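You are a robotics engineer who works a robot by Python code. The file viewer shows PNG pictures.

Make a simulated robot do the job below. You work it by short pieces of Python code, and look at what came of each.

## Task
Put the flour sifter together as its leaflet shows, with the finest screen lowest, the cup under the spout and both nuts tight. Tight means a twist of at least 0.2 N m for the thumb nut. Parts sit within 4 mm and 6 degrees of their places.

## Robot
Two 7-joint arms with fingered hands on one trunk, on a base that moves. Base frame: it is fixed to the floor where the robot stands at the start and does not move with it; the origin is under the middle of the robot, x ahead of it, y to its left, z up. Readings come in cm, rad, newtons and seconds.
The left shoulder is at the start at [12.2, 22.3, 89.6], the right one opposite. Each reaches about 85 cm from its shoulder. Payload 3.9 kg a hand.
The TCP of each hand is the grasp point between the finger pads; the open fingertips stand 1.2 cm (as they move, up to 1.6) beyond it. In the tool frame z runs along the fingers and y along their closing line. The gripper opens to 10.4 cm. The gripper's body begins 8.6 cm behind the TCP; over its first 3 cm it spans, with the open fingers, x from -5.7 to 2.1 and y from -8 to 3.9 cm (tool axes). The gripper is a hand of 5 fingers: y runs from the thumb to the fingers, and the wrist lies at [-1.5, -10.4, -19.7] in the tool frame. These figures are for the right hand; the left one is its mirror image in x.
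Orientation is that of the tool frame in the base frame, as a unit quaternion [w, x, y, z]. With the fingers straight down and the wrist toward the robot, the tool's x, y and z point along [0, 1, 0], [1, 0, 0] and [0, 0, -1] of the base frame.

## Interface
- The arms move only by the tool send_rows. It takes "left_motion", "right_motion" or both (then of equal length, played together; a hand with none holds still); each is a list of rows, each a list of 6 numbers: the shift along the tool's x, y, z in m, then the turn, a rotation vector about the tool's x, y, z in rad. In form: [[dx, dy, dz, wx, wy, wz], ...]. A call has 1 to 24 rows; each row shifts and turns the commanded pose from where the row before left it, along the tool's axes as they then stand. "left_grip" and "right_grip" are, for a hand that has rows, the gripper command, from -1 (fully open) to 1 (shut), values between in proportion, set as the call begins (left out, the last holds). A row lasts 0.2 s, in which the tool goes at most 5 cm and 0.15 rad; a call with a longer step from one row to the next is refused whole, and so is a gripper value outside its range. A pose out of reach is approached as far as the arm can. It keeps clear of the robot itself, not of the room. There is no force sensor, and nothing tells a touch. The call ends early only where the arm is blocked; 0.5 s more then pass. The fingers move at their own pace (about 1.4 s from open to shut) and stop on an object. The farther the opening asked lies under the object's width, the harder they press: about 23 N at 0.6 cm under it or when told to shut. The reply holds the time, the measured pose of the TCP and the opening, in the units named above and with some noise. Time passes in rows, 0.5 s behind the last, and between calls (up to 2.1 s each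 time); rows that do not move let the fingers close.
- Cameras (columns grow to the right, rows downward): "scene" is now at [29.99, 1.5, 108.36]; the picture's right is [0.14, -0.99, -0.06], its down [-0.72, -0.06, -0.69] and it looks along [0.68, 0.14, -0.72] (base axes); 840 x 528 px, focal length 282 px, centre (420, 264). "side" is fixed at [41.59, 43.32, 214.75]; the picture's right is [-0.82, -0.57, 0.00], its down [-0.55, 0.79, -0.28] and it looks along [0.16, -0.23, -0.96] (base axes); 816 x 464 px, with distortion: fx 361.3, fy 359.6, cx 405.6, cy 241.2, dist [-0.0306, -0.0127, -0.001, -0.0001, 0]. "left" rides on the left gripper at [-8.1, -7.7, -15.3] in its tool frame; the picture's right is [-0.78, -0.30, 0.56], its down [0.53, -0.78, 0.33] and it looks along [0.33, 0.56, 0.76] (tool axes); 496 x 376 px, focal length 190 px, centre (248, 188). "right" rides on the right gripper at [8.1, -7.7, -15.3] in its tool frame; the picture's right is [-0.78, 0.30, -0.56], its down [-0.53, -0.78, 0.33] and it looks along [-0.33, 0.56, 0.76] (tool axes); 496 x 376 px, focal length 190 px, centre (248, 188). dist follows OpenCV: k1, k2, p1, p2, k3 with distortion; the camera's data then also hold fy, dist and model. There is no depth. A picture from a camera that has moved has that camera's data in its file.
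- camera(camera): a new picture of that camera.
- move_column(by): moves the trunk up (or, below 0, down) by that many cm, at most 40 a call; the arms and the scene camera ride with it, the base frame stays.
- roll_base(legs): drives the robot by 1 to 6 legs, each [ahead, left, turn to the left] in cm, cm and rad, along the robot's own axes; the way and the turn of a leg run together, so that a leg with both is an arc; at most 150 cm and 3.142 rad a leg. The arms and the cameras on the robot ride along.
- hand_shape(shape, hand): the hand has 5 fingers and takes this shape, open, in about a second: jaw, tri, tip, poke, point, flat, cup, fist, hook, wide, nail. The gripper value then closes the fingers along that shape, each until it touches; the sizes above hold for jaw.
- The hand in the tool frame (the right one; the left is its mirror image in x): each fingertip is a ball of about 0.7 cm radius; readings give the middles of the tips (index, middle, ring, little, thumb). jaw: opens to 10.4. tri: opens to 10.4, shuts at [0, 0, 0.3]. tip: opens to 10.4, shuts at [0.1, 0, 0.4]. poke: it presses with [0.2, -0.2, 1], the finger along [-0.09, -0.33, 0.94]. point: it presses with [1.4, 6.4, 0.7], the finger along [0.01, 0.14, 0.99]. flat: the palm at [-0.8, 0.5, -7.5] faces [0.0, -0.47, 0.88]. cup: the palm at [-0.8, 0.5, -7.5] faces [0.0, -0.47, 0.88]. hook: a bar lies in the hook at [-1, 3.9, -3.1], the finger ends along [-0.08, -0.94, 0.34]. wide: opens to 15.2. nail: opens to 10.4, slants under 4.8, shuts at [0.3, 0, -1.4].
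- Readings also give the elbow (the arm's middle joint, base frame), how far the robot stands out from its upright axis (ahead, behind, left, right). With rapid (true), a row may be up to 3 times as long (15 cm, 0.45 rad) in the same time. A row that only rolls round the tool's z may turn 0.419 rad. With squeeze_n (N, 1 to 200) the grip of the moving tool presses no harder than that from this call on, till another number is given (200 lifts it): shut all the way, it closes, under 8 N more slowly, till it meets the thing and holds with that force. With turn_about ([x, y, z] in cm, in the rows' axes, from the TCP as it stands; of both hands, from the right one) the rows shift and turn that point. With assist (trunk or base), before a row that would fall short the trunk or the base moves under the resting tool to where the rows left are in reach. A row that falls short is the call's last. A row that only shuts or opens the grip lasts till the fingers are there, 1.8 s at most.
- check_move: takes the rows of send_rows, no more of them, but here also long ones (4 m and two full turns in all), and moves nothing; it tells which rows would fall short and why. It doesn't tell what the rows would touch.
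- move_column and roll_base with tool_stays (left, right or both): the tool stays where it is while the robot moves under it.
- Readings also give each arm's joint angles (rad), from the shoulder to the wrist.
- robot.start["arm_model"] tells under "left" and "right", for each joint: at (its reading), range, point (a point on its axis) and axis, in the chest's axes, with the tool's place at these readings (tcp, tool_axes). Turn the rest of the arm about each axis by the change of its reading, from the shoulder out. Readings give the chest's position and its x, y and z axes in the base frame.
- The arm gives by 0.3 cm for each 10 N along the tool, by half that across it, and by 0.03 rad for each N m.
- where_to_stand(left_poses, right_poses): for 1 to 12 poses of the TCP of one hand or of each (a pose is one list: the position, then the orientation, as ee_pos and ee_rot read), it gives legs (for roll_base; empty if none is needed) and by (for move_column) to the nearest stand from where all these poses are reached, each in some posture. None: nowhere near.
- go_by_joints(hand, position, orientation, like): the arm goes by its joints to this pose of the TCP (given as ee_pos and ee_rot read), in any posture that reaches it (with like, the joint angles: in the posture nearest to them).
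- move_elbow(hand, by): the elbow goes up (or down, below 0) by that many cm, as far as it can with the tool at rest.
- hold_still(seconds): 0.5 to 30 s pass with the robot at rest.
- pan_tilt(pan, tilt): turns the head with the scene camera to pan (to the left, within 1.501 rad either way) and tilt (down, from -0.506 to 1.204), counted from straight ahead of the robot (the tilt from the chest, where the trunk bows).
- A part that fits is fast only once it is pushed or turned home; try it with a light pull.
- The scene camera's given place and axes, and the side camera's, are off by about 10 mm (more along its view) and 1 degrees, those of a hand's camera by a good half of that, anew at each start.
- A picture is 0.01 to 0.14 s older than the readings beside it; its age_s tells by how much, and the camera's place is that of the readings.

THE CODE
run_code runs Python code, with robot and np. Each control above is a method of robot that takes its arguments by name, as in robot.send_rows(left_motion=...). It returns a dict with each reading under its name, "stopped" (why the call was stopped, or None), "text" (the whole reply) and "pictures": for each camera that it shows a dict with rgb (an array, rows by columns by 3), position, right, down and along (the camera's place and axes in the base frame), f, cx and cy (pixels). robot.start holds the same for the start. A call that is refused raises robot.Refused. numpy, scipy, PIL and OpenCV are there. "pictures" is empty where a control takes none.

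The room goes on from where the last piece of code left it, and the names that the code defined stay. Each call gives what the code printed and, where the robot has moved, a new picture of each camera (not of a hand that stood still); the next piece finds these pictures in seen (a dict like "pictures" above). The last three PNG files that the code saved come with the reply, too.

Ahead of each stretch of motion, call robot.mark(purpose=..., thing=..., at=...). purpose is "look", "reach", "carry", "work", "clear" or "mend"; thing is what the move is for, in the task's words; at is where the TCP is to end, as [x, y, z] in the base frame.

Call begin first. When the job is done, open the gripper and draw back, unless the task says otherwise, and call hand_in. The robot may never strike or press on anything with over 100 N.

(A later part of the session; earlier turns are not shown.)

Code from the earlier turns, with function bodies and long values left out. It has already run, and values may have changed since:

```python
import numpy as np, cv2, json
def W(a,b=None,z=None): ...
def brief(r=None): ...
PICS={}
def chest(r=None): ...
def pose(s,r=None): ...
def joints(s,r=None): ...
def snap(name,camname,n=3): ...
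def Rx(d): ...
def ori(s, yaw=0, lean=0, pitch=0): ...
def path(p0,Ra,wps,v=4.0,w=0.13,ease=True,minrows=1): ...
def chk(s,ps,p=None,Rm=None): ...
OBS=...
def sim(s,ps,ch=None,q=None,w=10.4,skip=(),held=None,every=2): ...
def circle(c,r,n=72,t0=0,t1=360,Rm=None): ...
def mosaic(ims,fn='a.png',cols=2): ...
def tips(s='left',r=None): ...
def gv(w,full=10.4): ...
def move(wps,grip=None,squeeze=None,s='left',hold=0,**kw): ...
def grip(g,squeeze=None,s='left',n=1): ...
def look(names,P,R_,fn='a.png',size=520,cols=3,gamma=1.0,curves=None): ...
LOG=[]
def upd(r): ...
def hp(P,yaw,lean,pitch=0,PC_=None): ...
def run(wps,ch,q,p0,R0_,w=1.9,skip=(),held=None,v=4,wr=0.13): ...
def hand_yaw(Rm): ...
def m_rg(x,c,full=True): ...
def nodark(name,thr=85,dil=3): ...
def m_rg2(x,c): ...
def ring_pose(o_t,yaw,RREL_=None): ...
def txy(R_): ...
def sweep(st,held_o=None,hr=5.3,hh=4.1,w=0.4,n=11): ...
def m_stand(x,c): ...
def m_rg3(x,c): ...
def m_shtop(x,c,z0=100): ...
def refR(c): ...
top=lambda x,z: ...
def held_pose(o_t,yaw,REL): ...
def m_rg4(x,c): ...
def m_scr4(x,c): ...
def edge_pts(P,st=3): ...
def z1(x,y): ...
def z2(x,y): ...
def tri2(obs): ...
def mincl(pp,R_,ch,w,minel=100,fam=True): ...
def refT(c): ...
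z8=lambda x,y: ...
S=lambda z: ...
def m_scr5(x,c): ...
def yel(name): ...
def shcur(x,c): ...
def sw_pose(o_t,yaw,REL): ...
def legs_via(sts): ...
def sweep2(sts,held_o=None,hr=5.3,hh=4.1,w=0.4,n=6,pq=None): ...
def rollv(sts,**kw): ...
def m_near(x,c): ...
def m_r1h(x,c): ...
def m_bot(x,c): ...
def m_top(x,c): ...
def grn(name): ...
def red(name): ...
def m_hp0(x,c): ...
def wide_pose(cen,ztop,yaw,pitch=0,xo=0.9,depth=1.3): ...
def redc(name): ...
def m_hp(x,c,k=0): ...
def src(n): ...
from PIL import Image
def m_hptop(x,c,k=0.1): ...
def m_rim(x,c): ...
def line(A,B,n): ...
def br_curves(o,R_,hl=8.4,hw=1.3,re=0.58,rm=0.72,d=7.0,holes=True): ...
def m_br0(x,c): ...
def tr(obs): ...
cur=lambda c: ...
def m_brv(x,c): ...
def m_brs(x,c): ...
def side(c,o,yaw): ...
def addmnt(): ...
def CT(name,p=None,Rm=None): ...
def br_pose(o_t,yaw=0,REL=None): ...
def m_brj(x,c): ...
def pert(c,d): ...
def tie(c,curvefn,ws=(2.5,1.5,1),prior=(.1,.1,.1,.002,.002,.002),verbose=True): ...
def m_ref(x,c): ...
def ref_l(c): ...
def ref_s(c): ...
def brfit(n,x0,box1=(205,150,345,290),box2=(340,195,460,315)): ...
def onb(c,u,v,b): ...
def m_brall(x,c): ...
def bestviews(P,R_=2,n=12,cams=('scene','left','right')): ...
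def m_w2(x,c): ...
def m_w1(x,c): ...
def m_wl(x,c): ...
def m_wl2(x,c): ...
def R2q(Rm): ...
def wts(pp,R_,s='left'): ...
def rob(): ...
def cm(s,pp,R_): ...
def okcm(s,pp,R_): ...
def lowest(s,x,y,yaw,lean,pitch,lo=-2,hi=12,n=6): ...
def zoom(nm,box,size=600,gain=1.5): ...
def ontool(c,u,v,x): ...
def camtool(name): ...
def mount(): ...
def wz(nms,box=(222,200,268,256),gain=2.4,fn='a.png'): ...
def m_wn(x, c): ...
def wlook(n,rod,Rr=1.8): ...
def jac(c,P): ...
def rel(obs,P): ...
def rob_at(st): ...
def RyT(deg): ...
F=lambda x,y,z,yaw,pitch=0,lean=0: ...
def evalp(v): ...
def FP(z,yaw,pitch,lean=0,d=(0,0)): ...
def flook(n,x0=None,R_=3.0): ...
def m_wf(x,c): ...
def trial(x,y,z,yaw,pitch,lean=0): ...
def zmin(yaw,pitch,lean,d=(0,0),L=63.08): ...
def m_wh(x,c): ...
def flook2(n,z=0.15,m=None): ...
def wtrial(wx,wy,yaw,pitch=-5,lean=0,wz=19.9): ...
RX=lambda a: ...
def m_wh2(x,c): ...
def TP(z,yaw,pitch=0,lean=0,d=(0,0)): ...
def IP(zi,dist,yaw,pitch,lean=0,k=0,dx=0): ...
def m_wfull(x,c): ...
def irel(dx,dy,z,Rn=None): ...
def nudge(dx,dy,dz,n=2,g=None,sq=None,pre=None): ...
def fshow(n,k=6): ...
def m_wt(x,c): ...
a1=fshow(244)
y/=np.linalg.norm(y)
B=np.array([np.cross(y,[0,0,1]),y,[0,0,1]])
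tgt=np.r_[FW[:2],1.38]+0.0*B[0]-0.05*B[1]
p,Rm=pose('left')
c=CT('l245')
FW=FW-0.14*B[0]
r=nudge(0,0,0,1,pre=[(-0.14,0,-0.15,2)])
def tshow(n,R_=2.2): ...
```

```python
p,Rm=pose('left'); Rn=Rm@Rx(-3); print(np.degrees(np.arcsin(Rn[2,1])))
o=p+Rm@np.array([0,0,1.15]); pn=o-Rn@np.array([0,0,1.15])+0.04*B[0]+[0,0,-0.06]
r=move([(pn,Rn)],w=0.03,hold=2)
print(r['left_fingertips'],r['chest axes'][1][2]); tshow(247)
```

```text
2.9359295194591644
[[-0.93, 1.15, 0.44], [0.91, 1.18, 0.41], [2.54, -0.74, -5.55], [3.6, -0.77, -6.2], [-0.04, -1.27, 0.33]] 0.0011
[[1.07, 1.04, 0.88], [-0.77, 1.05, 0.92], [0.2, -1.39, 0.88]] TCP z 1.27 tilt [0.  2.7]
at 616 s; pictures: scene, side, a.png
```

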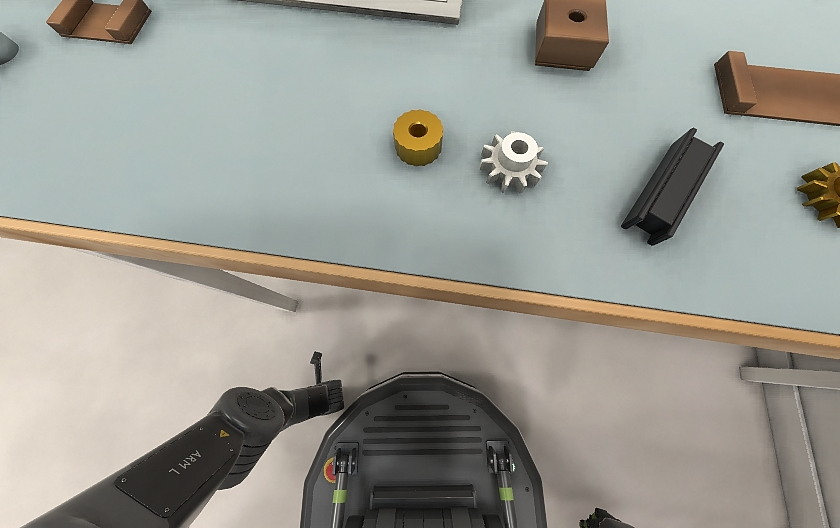

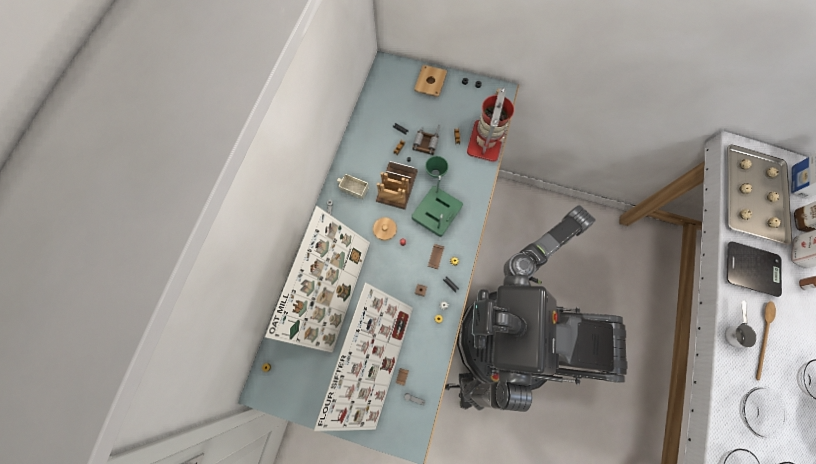

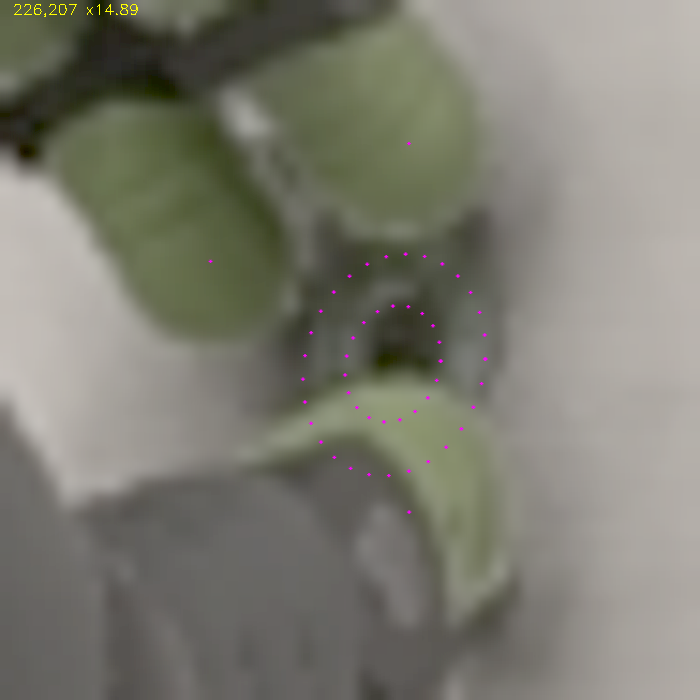

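```python
p,Rm=pose('left'); Rn=Rm@Rx(2.5)
ot=np.array([0,-1.4,1.2]); o=p+Rm@ot; pn=o-Rn@ot-0.08*B[0]+[0,0,0.05]
r=move([(pn,Rn)],w=0.03,hold=2)
print(r['left_fingertips'],r['chest axes'][1][2]); tshow(248)
```

```text
[[-0.93, 1.15, 0.44], [0.91, 1.18, 0.41], [2.54, -0.74, -5.55], [3.6, -0.77, -6.2], [0.02, -1.43, 0.26]] 0.0008
[[0.86, 1.04, 0.71], [-0.98, 1.07, 0.74], [-0.09, -1.54, 0.87]] TCP z 1.14 tilt [0.  0.5]
at 617 s; pictures: scene, side, a.png
```

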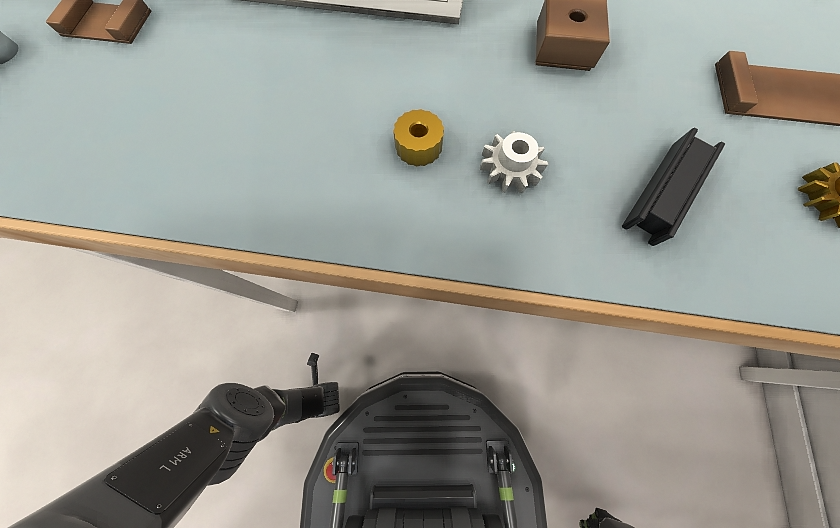

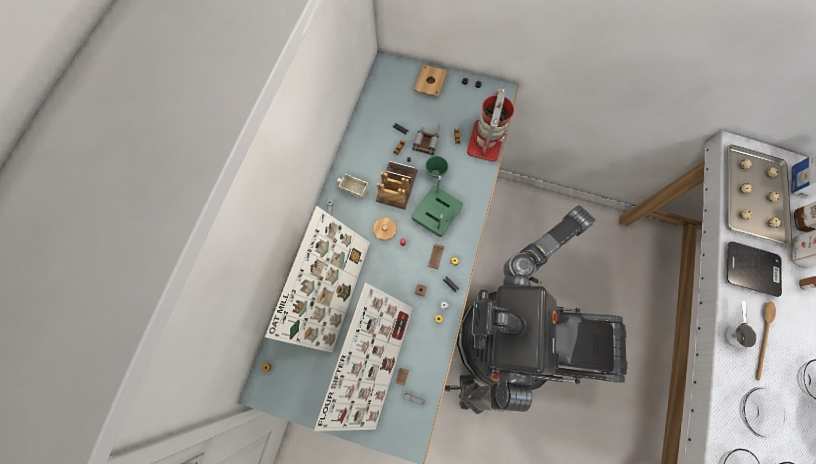

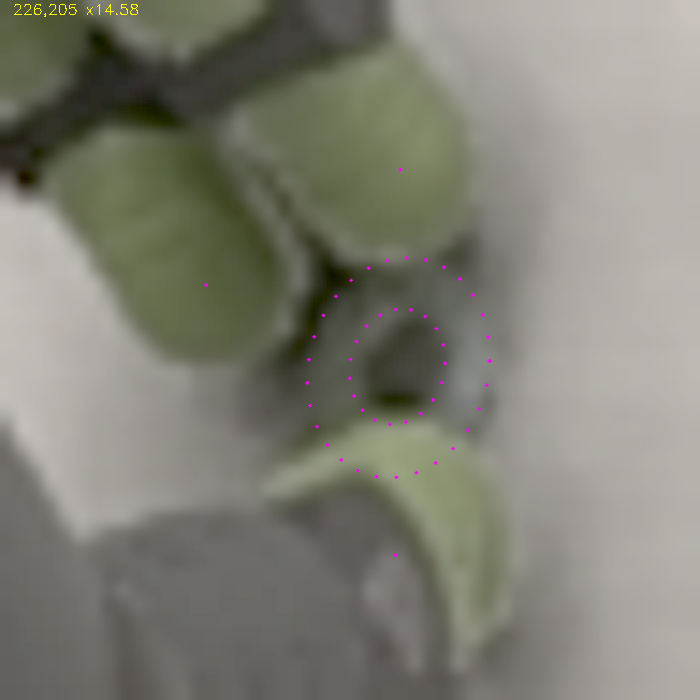

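```python
r=grip(1,squeeze=5)
print(r['chest axes'][1][2]); tshow(249)
```

```text
width 0.03 [[-0.84, 0.4, 0.4], [0.84, 0.19, 0.24], [2.57, -0.68, -5.66], [3.58, -0.8, -6.44], [-0.07, -0.58, 0.37]]
0.001
[[0.74, 0.34, 0.8], [-0.94, 0.13, 0.96], [-0.02, -0.64, 0.83]] TCP z 1.2 tilt [0.1 0.3]
at 618 s; pictures: scene, left, side, a.png
```

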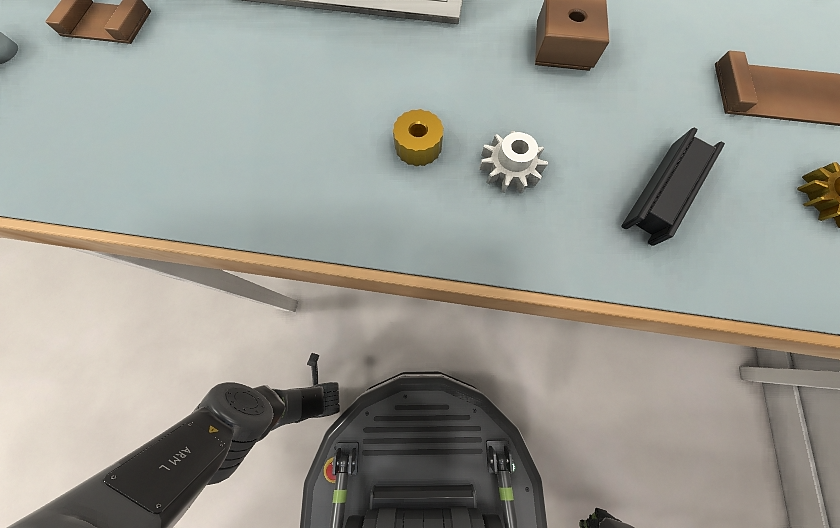

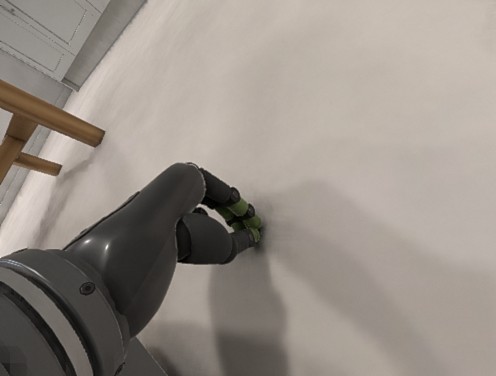

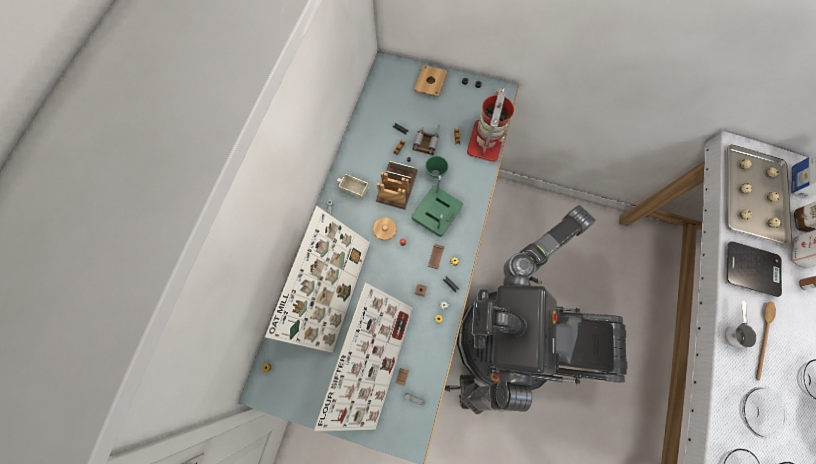

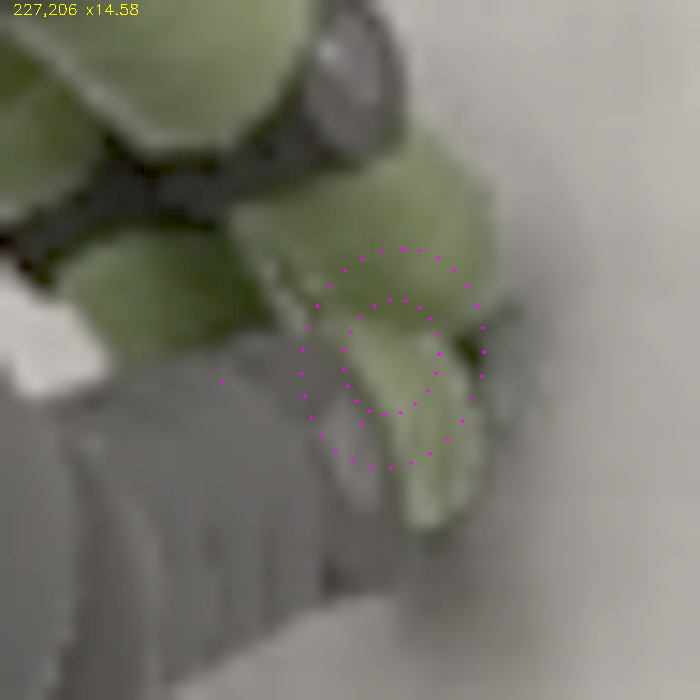

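```python
r=nudge(0,0,0.9,3,pre=[(0,0,0.2,2)])
print(r['left_fingertips']); tshow(250,2.6)
```

```text
moved [ 0.06 -0.07  1.13] w 0.03 tips [-0.73, 0.4, 0.41] [-0.07, -0.58, 0.37] chest 0.0006 idx-FW [0.69 0.27 1.92] th-FW [ 0.03 -0.71  1.96]
[[-0.73, 0.4, 0.41], [0.94, 0.11, 0.37], [2.51, -0.51, -6.39], [3.65, -0.51, -6.84], [-0.07, -0.58, 0.37]]
[[0.69, 0.27, 1.92], [-0.98, -0.02, 1.96], [0.03, -0.71, 1.96]] TCP z 2.33 tilt [0.1 0.4]
at 619 s; pictures: scene, left, side, a.png
```

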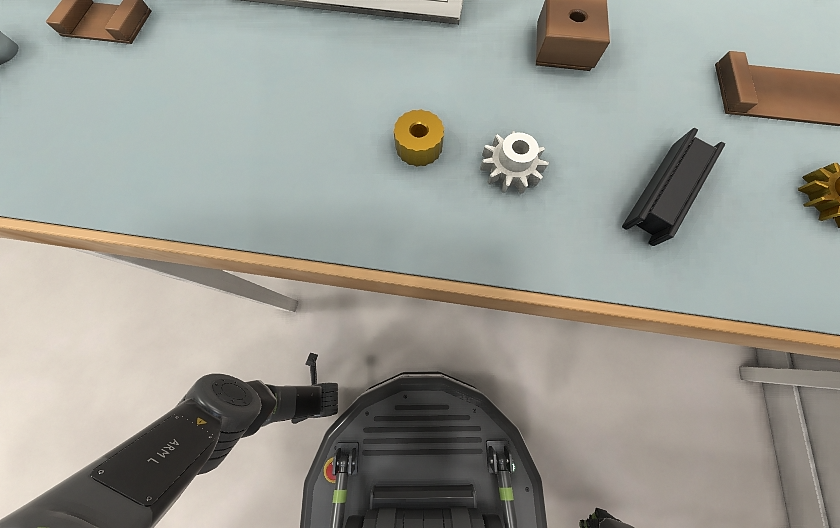

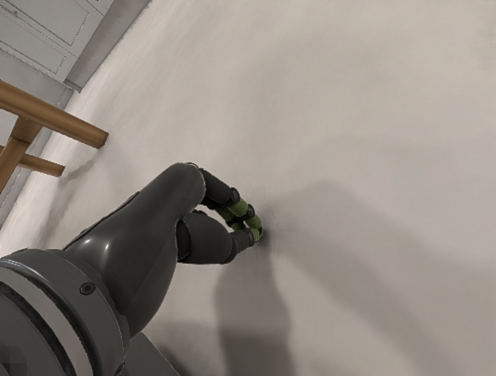

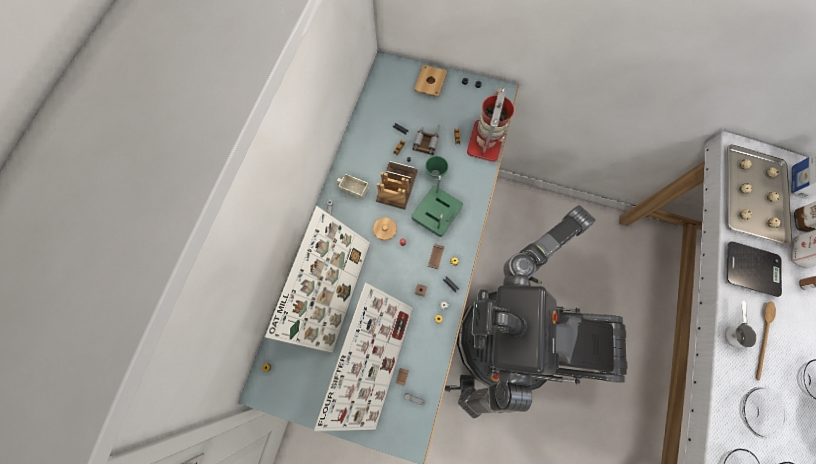

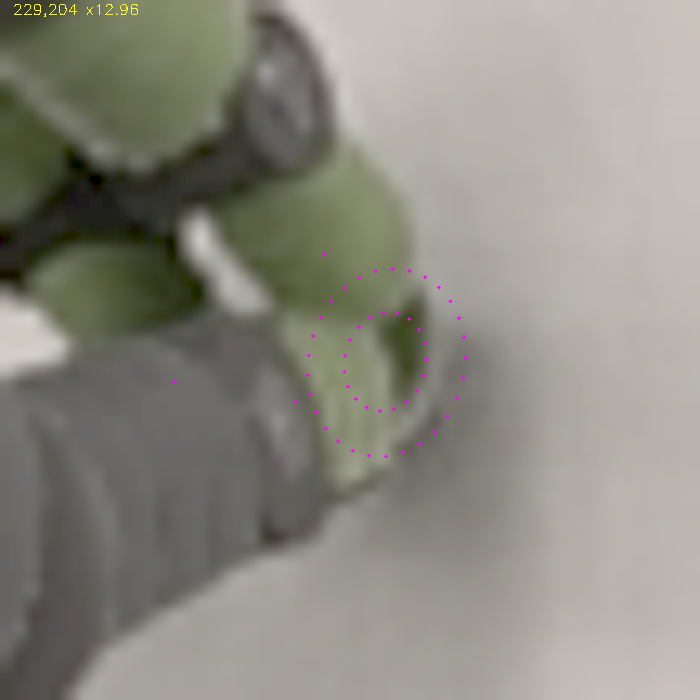

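```python
snap('l251','left',20)
def z2(nm,box=(244,215,280,251),size=600,g=0.55):
    im=Image.fromarray(PICS[nm]['rgb']).crop(box).resize((size,size),Image.BICUBIC); a=np.array(im)/255.; a=np.clip((a-0.08)/0.5,0,1)**0.8; a=(a*255).astype(np.uint8); cv2.putText(a,nm,(4,14),0,0.5,(255,255,0),1); return a
mosaic([z2('l244'),z2('l249'),z2('l251')],'a.png',3)
```

```text
at 619 s; pictures: a.png
```

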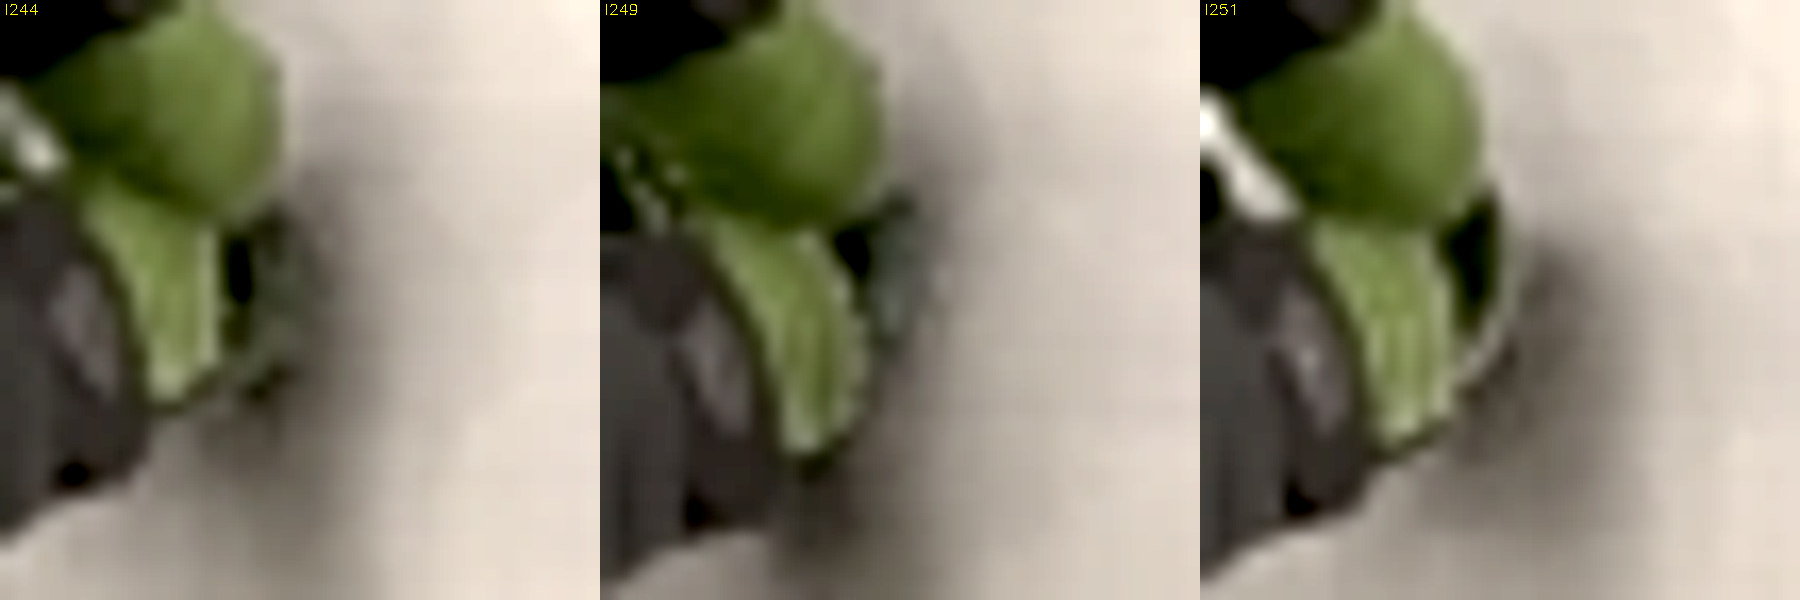

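```python
r=upd(robot.hold_still(seconds=4)); print(r['left_fingertips'])
snap('l252','left',20); mosaic([z2('l251'),z2('l252')],'a.png',2)
```

```text
[[-0.73, 0.4, 0.41], [0.94, 0.11, 0.37], [2.51, -0.51, -6.39], [3.65, -0.51, -6.84], [-0.07, -0.58, 0.37]]
at 623 s; pictures: scene, side, a.png
```

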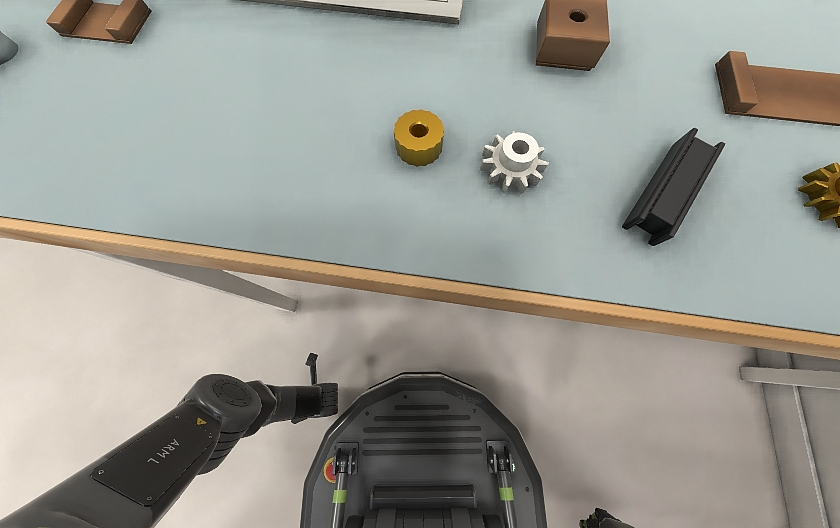

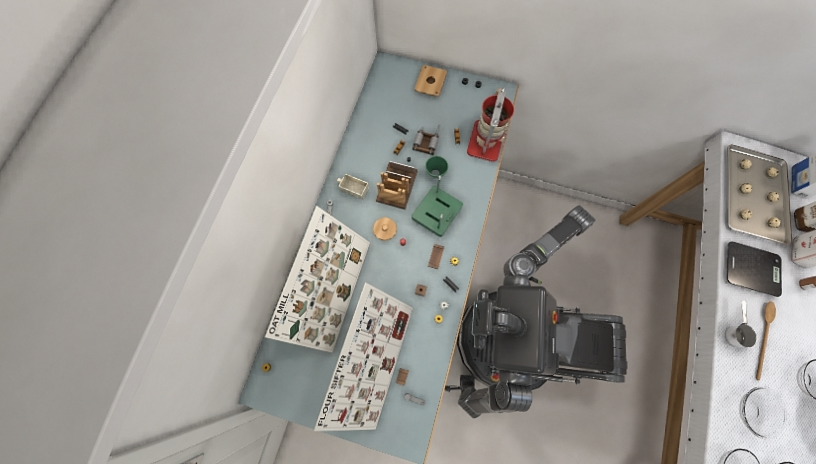

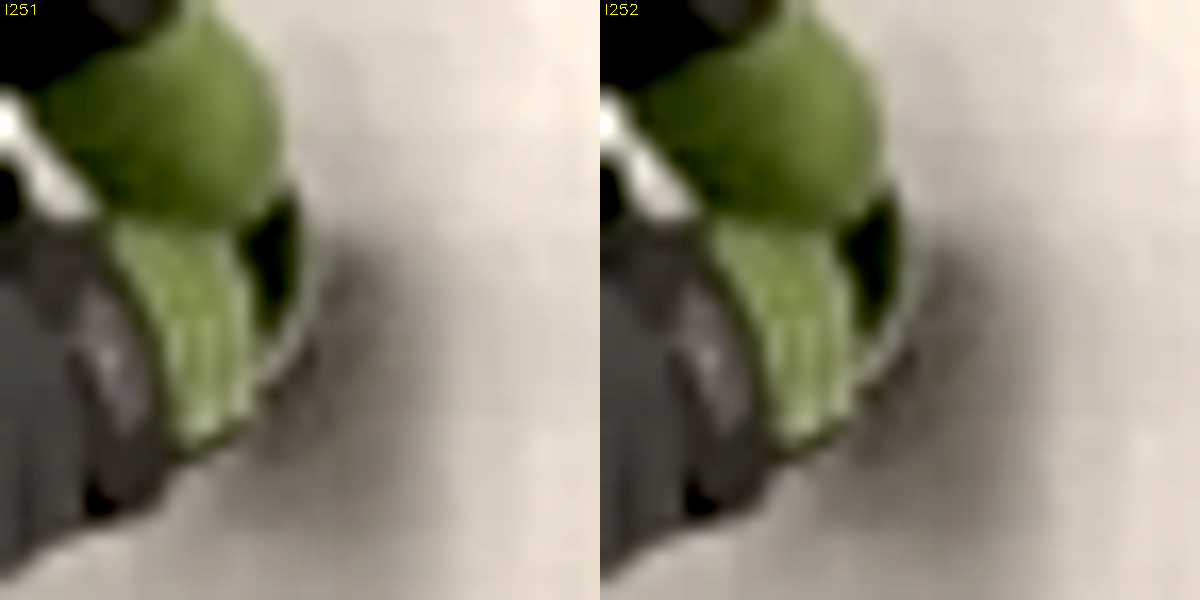

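```python
robot.mark(purpose='mend',thing='washer (from the floor back to its rest)',at=W(52.07,34.65,84.2).tolist())
p,Rm=pose('left')
r=move([(p+[0,0.5,4.5],Rm@Rx(1))],v=0.9)
snap('l253','left',12); mosaic([z2('l252'),z2('l253'),zoom('l253',(215,180,315,280))],'a.png',3); print(r['left_fingertips'])
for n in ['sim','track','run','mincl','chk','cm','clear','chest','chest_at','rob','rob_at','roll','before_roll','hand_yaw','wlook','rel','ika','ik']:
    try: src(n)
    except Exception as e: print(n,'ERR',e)
```

```text
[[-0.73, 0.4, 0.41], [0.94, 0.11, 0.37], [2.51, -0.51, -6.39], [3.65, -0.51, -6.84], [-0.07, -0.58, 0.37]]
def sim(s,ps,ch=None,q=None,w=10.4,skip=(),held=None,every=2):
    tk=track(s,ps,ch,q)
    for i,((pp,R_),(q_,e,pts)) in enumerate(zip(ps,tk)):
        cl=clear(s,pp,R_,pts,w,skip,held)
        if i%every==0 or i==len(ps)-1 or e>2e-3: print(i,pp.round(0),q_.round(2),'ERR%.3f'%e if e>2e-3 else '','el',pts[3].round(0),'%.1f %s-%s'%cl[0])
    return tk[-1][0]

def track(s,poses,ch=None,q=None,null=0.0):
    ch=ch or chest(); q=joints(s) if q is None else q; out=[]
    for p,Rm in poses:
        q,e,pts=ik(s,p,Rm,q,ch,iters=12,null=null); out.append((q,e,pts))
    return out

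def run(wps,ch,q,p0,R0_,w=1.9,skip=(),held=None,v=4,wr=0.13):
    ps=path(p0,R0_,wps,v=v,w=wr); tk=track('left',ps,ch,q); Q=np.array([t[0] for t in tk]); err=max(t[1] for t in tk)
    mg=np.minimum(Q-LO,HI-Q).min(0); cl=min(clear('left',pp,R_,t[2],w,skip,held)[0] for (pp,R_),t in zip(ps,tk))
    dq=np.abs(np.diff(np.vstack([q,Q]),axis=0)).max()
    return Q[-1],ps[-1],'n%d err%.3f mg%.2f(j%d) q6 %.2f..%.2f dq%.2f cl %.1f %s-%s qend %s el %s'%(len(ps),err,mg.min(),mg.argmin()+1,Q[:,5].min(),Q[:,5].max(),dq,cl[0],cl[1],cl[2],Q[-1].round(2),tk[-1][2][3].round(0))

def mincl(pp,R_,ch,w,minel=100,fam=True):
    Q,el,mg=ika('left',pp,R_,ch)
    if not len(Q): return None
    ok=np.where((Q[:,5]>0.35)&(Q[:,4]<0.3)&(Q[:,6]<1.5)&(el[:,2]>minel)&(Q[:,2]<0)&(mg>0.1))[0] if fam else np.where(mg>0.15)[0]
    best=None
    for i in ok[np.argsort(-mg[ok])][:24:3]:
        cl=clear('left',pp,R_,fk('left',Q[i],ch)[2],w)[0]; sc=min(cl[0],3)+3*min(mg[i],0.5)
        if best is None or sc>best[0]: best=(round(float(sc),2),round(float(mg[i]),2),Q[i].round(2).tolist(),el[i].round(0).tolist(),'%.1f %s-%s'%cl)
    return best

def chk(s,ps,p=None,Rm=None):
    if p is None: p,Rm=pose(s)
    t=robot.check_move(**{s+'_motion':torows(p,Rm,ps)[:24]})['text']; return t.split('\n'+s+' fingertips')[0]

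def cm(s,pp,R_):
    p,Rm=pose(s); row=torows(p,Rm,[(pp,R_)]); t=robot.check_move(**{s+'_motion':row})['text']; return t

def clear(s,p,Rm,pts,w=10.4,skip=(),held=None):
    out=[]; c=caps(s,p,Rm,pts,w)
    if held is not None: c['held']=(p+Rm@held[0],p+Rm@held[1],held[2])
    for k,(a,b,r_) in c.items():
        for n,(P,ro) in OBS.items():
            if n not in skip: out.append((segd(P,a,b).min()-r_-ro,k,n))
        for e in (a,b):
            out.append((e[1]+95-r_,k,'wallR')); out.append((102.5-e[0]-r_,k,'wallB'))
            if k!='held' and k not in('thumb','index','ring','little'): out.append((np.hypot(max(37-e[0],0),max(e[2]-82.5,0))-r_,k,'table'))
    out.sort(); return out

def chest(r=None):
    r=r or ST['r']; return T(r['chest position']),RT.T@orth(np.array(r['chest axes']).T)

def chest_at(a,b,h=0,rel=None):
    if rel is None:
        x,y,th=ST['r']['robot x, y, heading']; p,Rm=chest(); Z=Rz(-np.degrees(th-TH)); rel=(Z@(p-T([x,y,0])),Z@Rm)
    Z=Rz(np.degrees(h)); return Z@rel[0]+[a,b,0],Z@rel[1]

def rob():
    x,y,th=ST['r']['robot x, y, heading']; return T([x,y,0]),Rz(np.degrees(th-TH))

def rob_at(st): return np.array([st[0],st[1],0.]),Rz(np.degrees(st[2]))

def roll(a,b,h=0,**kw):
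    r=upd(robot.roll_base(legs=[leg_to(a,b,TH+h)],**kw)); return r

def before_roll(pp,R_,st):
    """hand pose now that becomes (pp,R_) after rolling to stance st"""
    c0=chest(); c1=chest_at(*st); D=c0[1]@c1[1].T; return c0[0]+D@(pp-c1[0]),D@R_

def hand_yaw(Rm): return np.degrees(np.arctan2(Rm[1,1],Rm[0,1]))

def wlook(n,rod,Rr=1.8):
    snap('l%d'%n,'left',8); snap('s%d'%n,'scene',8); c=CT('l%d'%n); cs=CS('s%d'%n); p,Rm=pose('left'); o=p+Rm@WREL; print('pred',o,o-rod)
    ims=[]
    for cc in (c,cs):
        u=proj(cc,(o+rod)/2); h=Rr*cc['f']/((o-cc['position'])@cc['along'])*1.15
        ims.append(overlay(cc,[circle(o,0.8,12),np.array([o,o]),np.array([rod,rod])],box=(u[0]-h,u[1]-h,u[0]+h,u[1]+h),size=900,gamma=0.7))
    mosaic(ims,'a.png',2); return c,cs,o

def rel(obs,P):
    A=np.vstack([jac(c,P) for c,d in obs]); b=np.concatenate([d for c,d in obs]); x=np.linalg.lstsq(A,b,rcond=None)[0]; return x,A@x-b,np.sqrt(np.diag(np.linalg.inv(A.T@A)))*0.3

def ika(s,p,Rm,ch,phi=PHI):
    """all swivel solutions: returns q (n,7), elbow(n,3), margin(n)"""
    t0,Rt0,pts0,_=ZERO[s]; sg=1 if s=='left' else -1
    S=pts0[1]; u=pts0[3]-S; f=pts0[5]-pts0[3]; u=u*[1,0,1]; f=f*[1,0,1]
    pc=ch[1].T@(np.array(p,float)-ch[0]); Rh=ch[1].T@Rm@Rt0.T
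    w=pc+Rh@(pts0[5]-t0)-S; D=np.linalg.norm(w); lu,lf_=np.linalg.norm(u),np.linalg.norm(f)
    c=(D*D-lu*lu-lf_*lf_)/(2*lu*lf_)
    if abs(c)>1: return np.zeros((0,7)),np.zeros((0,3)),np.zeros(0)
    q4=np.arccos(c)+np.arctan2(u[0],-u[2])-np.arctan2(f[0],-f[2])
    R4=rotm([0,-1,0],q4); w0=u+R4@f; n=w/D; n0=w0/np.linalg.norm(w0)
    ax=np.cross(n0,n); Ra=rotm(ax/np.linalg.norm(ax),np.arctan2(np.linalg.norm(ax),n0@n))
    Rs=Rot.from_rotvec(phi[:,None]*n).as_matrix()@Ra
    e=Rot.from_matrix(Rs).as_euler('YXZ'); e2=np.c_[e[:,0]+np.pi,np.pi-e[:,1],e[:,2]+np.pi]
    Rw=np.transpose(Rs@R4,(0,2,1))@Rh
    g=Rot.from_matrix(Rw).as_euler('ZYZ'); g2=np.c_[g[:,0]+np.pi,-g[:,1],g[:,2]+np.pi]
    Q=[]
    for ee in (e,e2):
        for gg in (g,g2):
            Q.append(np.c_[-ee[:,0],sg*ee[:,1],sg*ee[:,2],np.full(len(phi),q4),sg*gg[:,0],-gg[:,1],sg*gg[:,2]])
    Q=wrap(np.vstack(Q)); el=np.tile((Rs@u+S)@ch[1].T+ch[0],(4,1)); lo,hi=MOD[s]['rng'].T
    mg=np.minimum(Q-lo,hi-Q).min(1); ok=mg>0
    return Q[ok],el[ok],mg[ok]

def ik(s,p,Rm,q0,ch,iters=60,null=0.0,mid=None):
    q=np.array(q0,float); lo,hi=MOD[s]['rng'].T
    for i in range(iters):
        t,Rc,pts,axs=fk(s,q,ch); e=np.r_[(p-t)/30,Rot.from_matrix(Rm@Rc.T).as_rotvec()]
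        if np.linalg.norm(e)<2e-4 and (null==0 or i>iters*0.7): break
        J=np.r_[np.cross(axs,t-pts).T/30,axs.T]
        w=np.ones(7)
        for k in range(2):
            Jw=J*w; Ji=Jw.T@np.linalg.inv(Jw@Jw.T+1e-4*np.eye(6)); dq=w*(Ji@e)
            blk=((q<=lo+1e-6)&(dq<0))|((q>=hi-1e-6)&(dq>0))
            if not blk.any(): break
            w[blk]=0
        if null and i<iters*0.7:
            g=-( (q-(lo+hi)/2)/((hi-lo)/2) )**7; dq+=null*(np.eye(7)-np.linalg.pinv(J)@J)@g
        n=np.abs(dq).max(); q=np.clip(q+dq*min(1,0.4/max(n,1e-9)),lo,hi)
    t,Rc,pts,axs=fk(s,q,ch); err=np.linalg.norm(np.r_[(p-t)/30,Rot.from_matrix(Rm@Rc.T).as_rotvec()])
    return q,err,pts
at 625 s; pictures: scene, left, side, a.png
```

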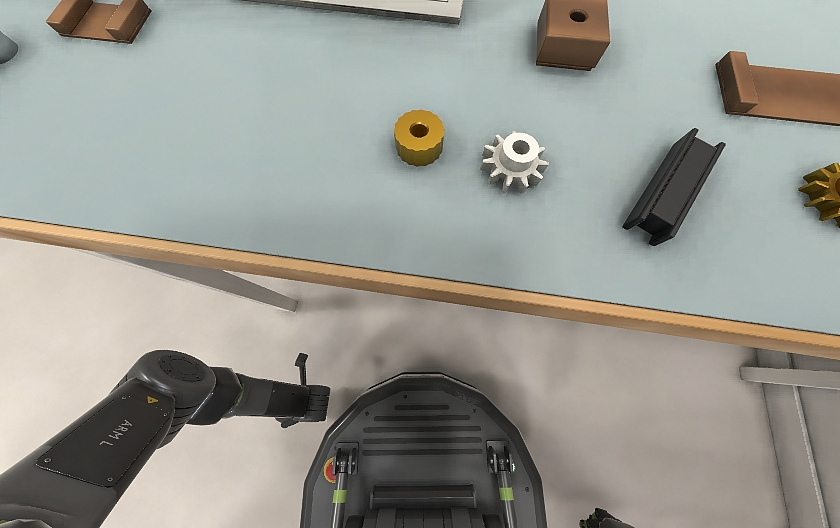

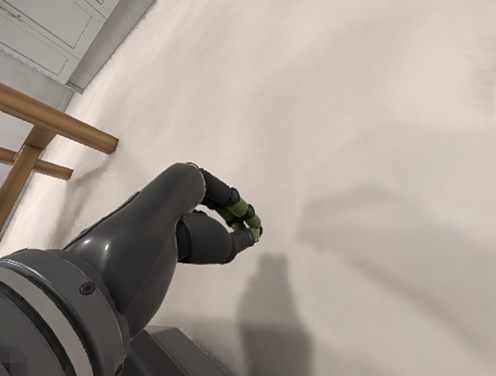

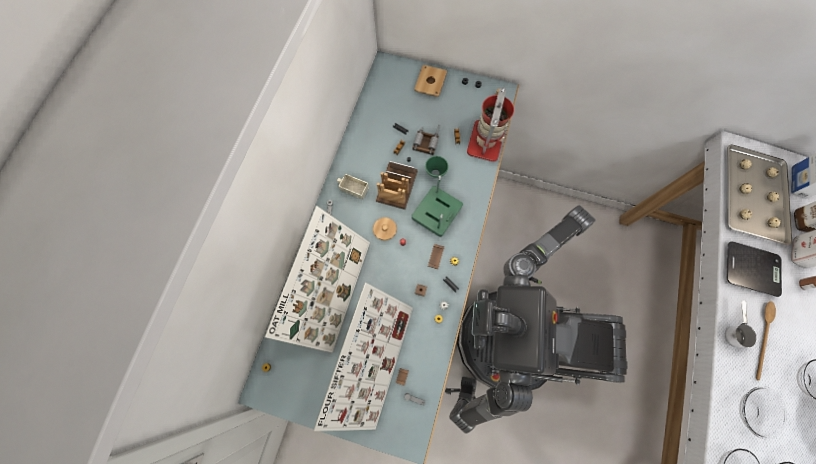

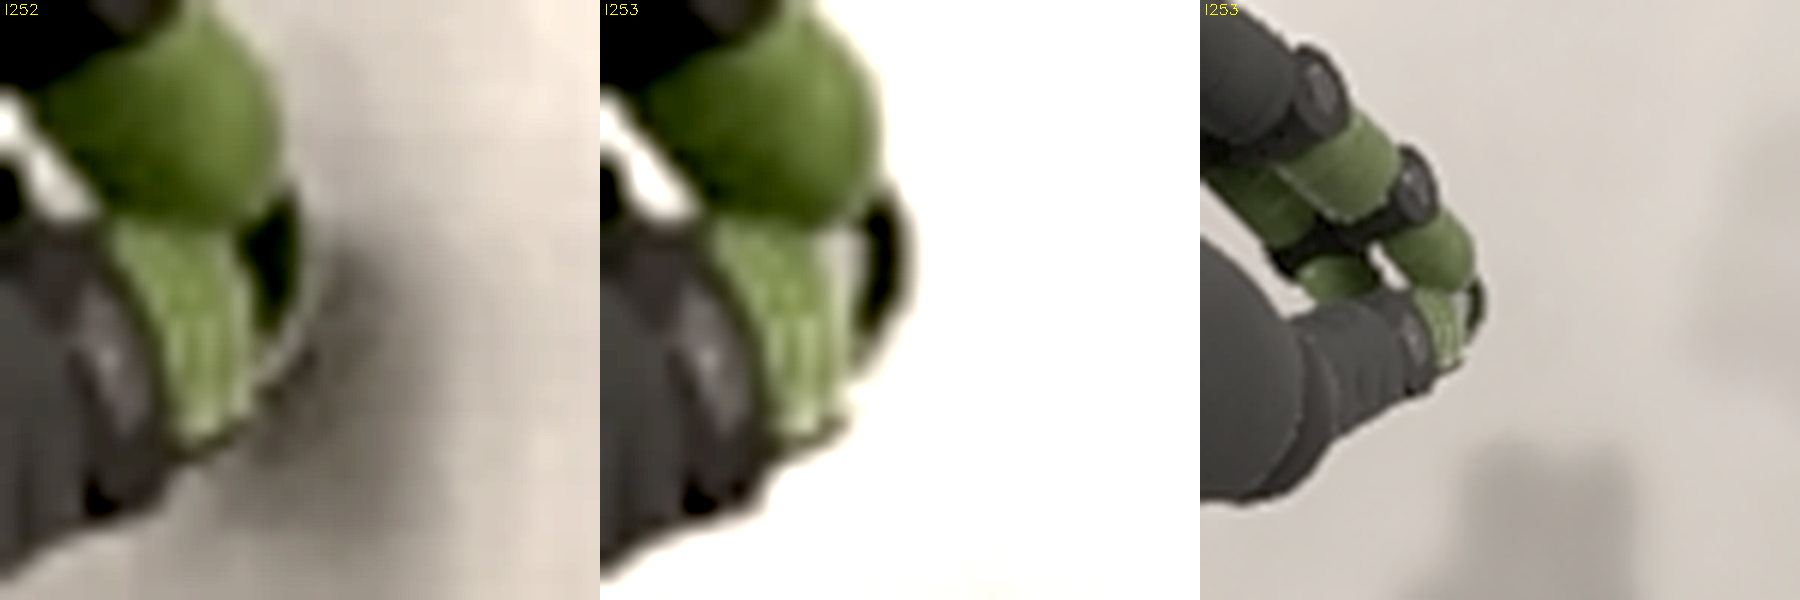

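```python
chs=[(i,l[2]) for i,l in enumerate(LOG) if l[2][0][2]>110]; i0,CHN=chs[-1]; print(i0,len(LOG),CHN[0],LOG[i0][1].round(2),LOG[i0][4].round(2))
for l in LOG[i0-1:i0+3]: print(l[0],l[2][0].round(1),l[3][0][0].round(1),l[3][-1][0].round(1),round(hand_yaw(l[3][-1][1]),0),l[4].round(2),len(l[3]))
print(list(OBS.keys()))
for b in (34.65,38.65):
  for yw in (-30,0,20,40,60,75,90,105):
    for ln in (0,):
        pp,R_=hp([52.07,b,83.0],yw,ln,0,np.array([-0.45,-0.15,1.1])); print(b,yw,mincl(pp,R_,CHN,1.0,minel=85))
```

```text
156 216 [  1.503   3.631 115.68 ] [ 2.25  0.2  -1.77  1.82 -1.54  1.75 -0.94] [ 0.64  0.66 -2.12  1.19 -2.62  1.05 -0.  ]
left [  8.5 -28.9 115.6] [ 44.8 -54.8 105. ] [ 44.8 -53.8 110.2] 2.0 [ 2.25  0.2  -1.76  1.82 -1.54  1.75 -0.94] 5
left [  1.5   3.6 115.7] [ 44.2  15.1 109.8] [15.4 47.4 44. ] 101.0 [ 0.64  0.66 -2.12  1.19 -2.62  1.05 -0.  ] 24
left [14.6  5.8 84.7] [15.6 46.5 16. ] [16.2 42.5  0.4] 99.0 [ 0.73  0.34 -2.17  0.58 -2.76  0.65  0.21] 9
left [14.7  5.7 84.6] [16.1 42.5  0. ] [16.2 42.5 -0.9] 99.0 [ 0.66  0.25 -2.15  0.36 -2.69  0.57  0.13] 5
['rodL', 'rodR', 'sring', 'grodR', 'grodL', 'gbase', 'rack', 'ghopper', 'rollers', 'tray', 'hopper', 'funnel', 'leafA', 'leafB', 'shaft', 'ring1', 'rack2', 'leafBs', 'wdisc', 'leafAs', 'leafBl', 'crankO', 'knob', 'handle', 'bridge']
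34.65 -30 None
34.65 0 (2.72, 0.61, [1.59, 0.91, -1.9, 1.78, -2.25, 0.81, -2.09], [19.0, 54.0, 114.0], '1.2 index-leafA')
34.65 20 (2.73, 0.51, [1.64, 0.83, -1.97, 1.81, -2.35, 1.05, -1.64], [22.0, 53.0, 115.0], '1.2 index-leafA')
34.65 40 (2.95, 0.55, [1.68, 0.72, -2.01, 1.78, -2.3, 1.27, -1.29], [24.0, 50.0, 116.0], '1.5 index-leafA')
34.65 60 (3.2, 0.52, [1.7, 0.59, -2.05, 1.68, -2.15, 1.44, -1.0], [27.0, 47.0, 117.0], '1.7 index-leafA')
34.65 75 (3.34, 0.46, [1.73, 0.5, -2.1, 1.58, -1.98, 1.51, -0.81], [29.0, 45.0, 118.0], '1.9 index-leafA')
34.65 90 (2.78, 0.41, [1.75, 0.4, -2.16, 1.45, -1.8, 1.56, -0.65], [30.0, 42.0, 118.0], '1.5 cam-leafA')
34.65 105 (1.06, 0.36, [1.72, 0.35, -2.13, 1.31, -1.67, 1.64, -0.52], [31.0, 41.0, 117.0], '-0.0 cam-leafA')
38.65 -30 None
38.65 0 (2.79, 0.6, [1.64, 0.97, -1.97, 1.73, -2.17, 0.72, -2.2], [18.0, 55.0, 115.0], '1.3 index-leafA')
38.65 20 (2.81, 0.53, [1.69, 0.89, -2.04, 1.77, -2.32, 0.95, -1.7], [20.0, 54.0, 116.0], '1.3 index-leafA')
38.65 40 (2.44, 0.54, [1.64, 0.81, -1.96, 1.76, -2.32, 1.23, -1.4], [22.0, 52.0, 115.0], '0.9 ring-crankO')
38.65 60 (1.65, 0.56, [1.67, 0.69, -2.01, 1.67, -2.19, 1.41, -1.09], [25.0, 50.0, 116.0], '0.2 ring-crankO')
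38.65 75 (1.7, 0.5, [1.71, 0.59, -2.07, 1.58, -2.04, 1.5, -0.89], [27.0, 47.0, 117.0], '0.2 ring-crankO')
38.65 90 (2.1, 0.44, [1.73, 0.5, -2.13, 1.45, -1.86, 1.55, -0.72], [29.0, 45.0, 118.0], '0.8 ring-crankO')
38.65 105 (1.18, 0.38, [1.75, 0.41, -2.19, 1.31, -1.67, 1.59, -0.58], [30.0, 42.0, 118.0], '0.1 cam-leafA')
at 625 s; pictures: none, as the robot has not moved
```

```python
p,Rm=pose('left'); w1=F(19,41,17,94); print(chk('left',path(p,Rm,[w1],v=1.8,w=0.06)))
r=move([w1],v=1.8,w=0.06)
r=upd(robot.move_column(by=27.1,tool_stays='right')); brief(); print(chest()[0],r['left_fingertips'])
snap('l254','left',8); mosaic([zoom('l253',(232,205,292,265)),zoom('l254',(232,205,292,265))],'a.png',2)
```

```text
every row is in reach
t 631.9 robot a,b [2.454 7.794] h 0.477 trunk [-27.2, 12.0] out [26.3, 38.4, 49.0, 40.3] head [-0.002, 0.749]
  left T [14.865 51.174 44.   ] w 0.03 tri q [0.555, 0.682, -1.962, 1.176, -2.665, 1.087, -0.068] elbowT [10.59  50.772 91.7  ]
  right T [  2.986 -21.922  34.53 ] w 10.37 jaw q [-0.223, 0.37, -0.651, 0.728, 0.447, -0.468, 0.565] elbowT [  3.504 -25.719  85.27 ]
[  0.769   7.574 115.68 ] [[-0.73, 0.4, 0.41], [0.94, 0.11, 0.37], [2.51, -0.51, -6.39], [3.65, -0.51, -6.84], [-0.07, -0.58, 0.37]]
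at 632 s; pictures: scene, left, side, a.png
```

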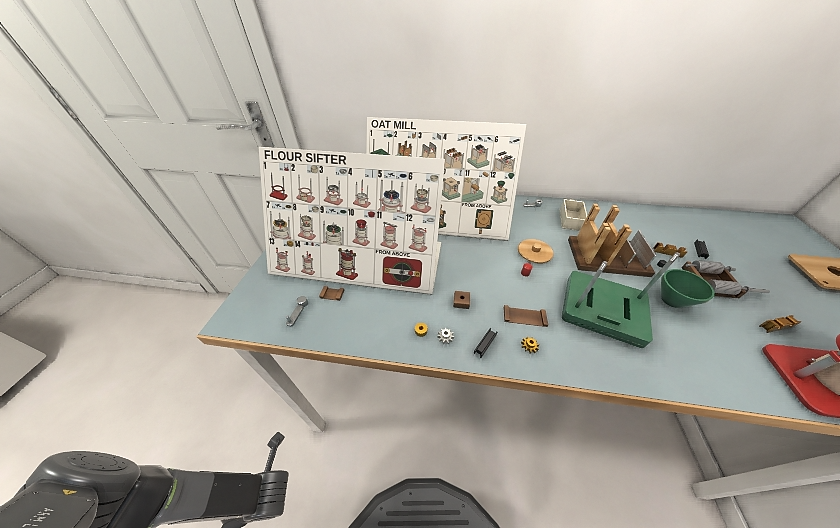

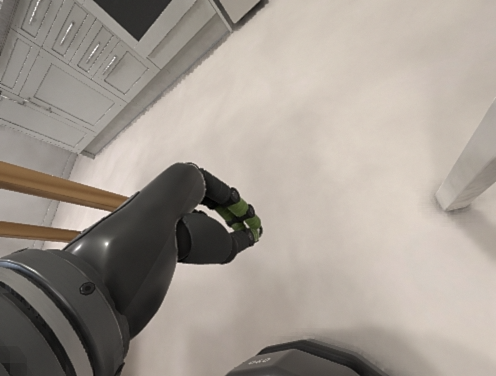

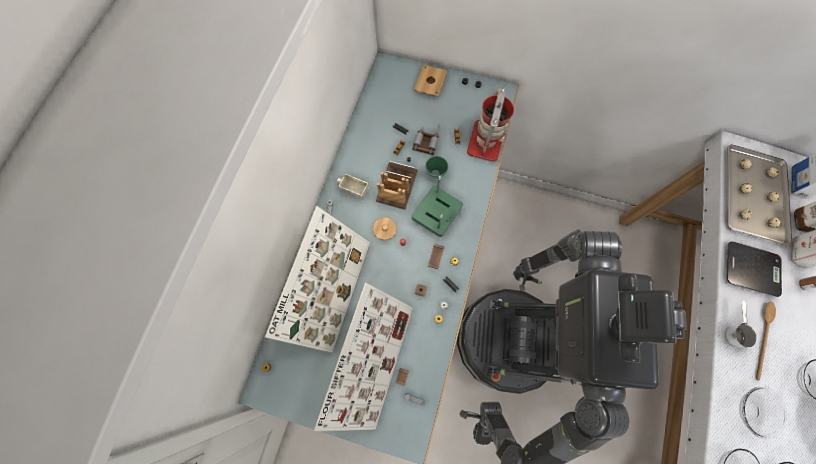

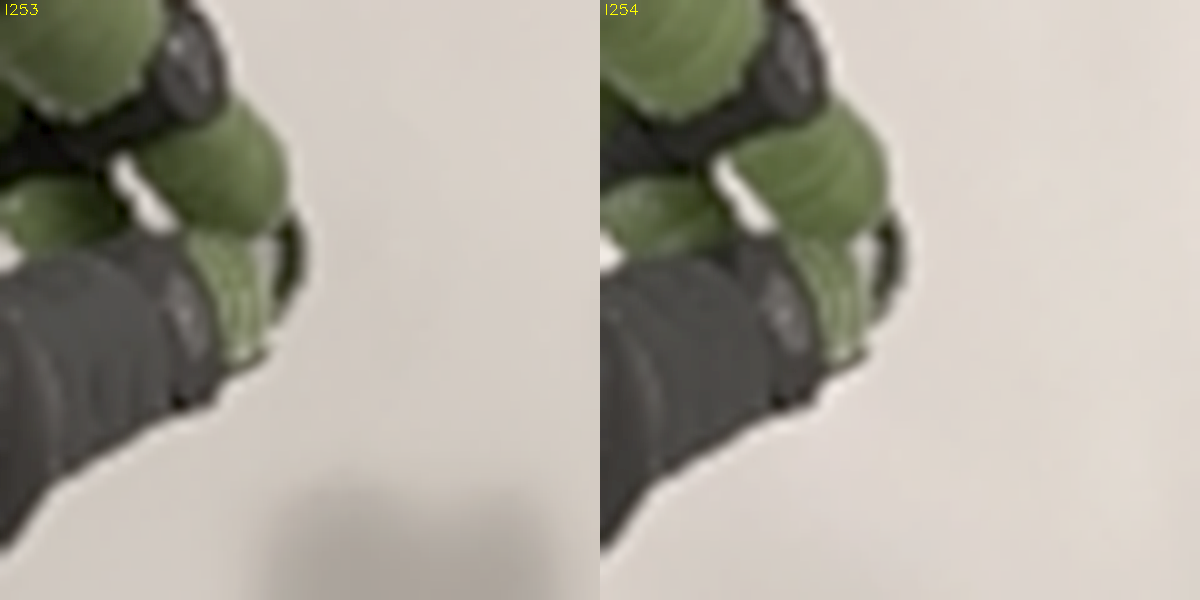

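```python
RIB=np.array([52.07,34.65,82.9]); WT=np.array([-0.45,-0.15,1.1])
O=lambda yw,ln=0,pt=0: ori('left',yw,ln,pt)
wps=[([17,55,66],O(103)),([26,53,86],O(97)),([41,43,92],O(88)),hp(RIB+[-1.5,0,4.5],82,0,0,WT)]
p,Rm=pose('left'); print(run(wps,chest(),joints('left'),p,Rm,w=1.0,v=3.8)[2])
ps=path(p,Rm,wps,v=3.8,w=0.1); print(len(ps),chk('left',ps)); sim('left',ps,w=1.0,every=3)
```

```text
n22 err0.000 mg0.00(j6) q6 1.13..2.01 dq0.17 cl 5.6 ring-crankO qend [ 1.53  0.48 -1.67  1.59 -2.1   1.9  -0.8 ] el [ 28.  48. 113.]
22 every row is in reach
0 [15. 52. 46.] [ 0.59  0.74 -1.97  1.28 -2.67  1.13 -0.07]  el [10. 53. 93.] 8.8 cam-table
3 [16. 54. 57.] [ 0.77  1.04 -1.97  1.73 -2.67  1.31 -0.13]  el [  8.  59. 101.] 8.0 cam-table
6 [17. 55. 67.] [ 0.95  1.27 -1.93  2.05 -2.6   1.48 -0.28]  el [  5.  62. 108.] 6.6 cam-table
9 [21. 54. 79.] [ 1.17  1.42 -1.8   2.29 -2.43  1.7  -0.5 ]  el [  2.  63. 112.] 10.6 cam-table
12 [27. 53. 86.] [ 1.36  1.35 -1.65  2.3  -2.22  1.89 -0.65]  el [  5.  63. 113.] 13.3 palmI-table
15 [35. 47. 91.] [ 1.52  1.05 -1.62  2.14 -2.08  2.01 -0.68]  el [ 15.  60. 113.] 8.9 thumb-crankO
18 [44. 41. 92.] [ 1.57  0.73 -1.64  1.86 -2.05  1.99 -0.73]  el [ 23.  54. 114.] 5.9 index-crankO
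21 [50. 35. 88.] [ 1.53  0.48 -1.67  1.59 -2.1   1.9  -0.8 ]  el [ 28.  48. 113.] 5.6 index-leafA
at 632 s; pictures: scene, side
```

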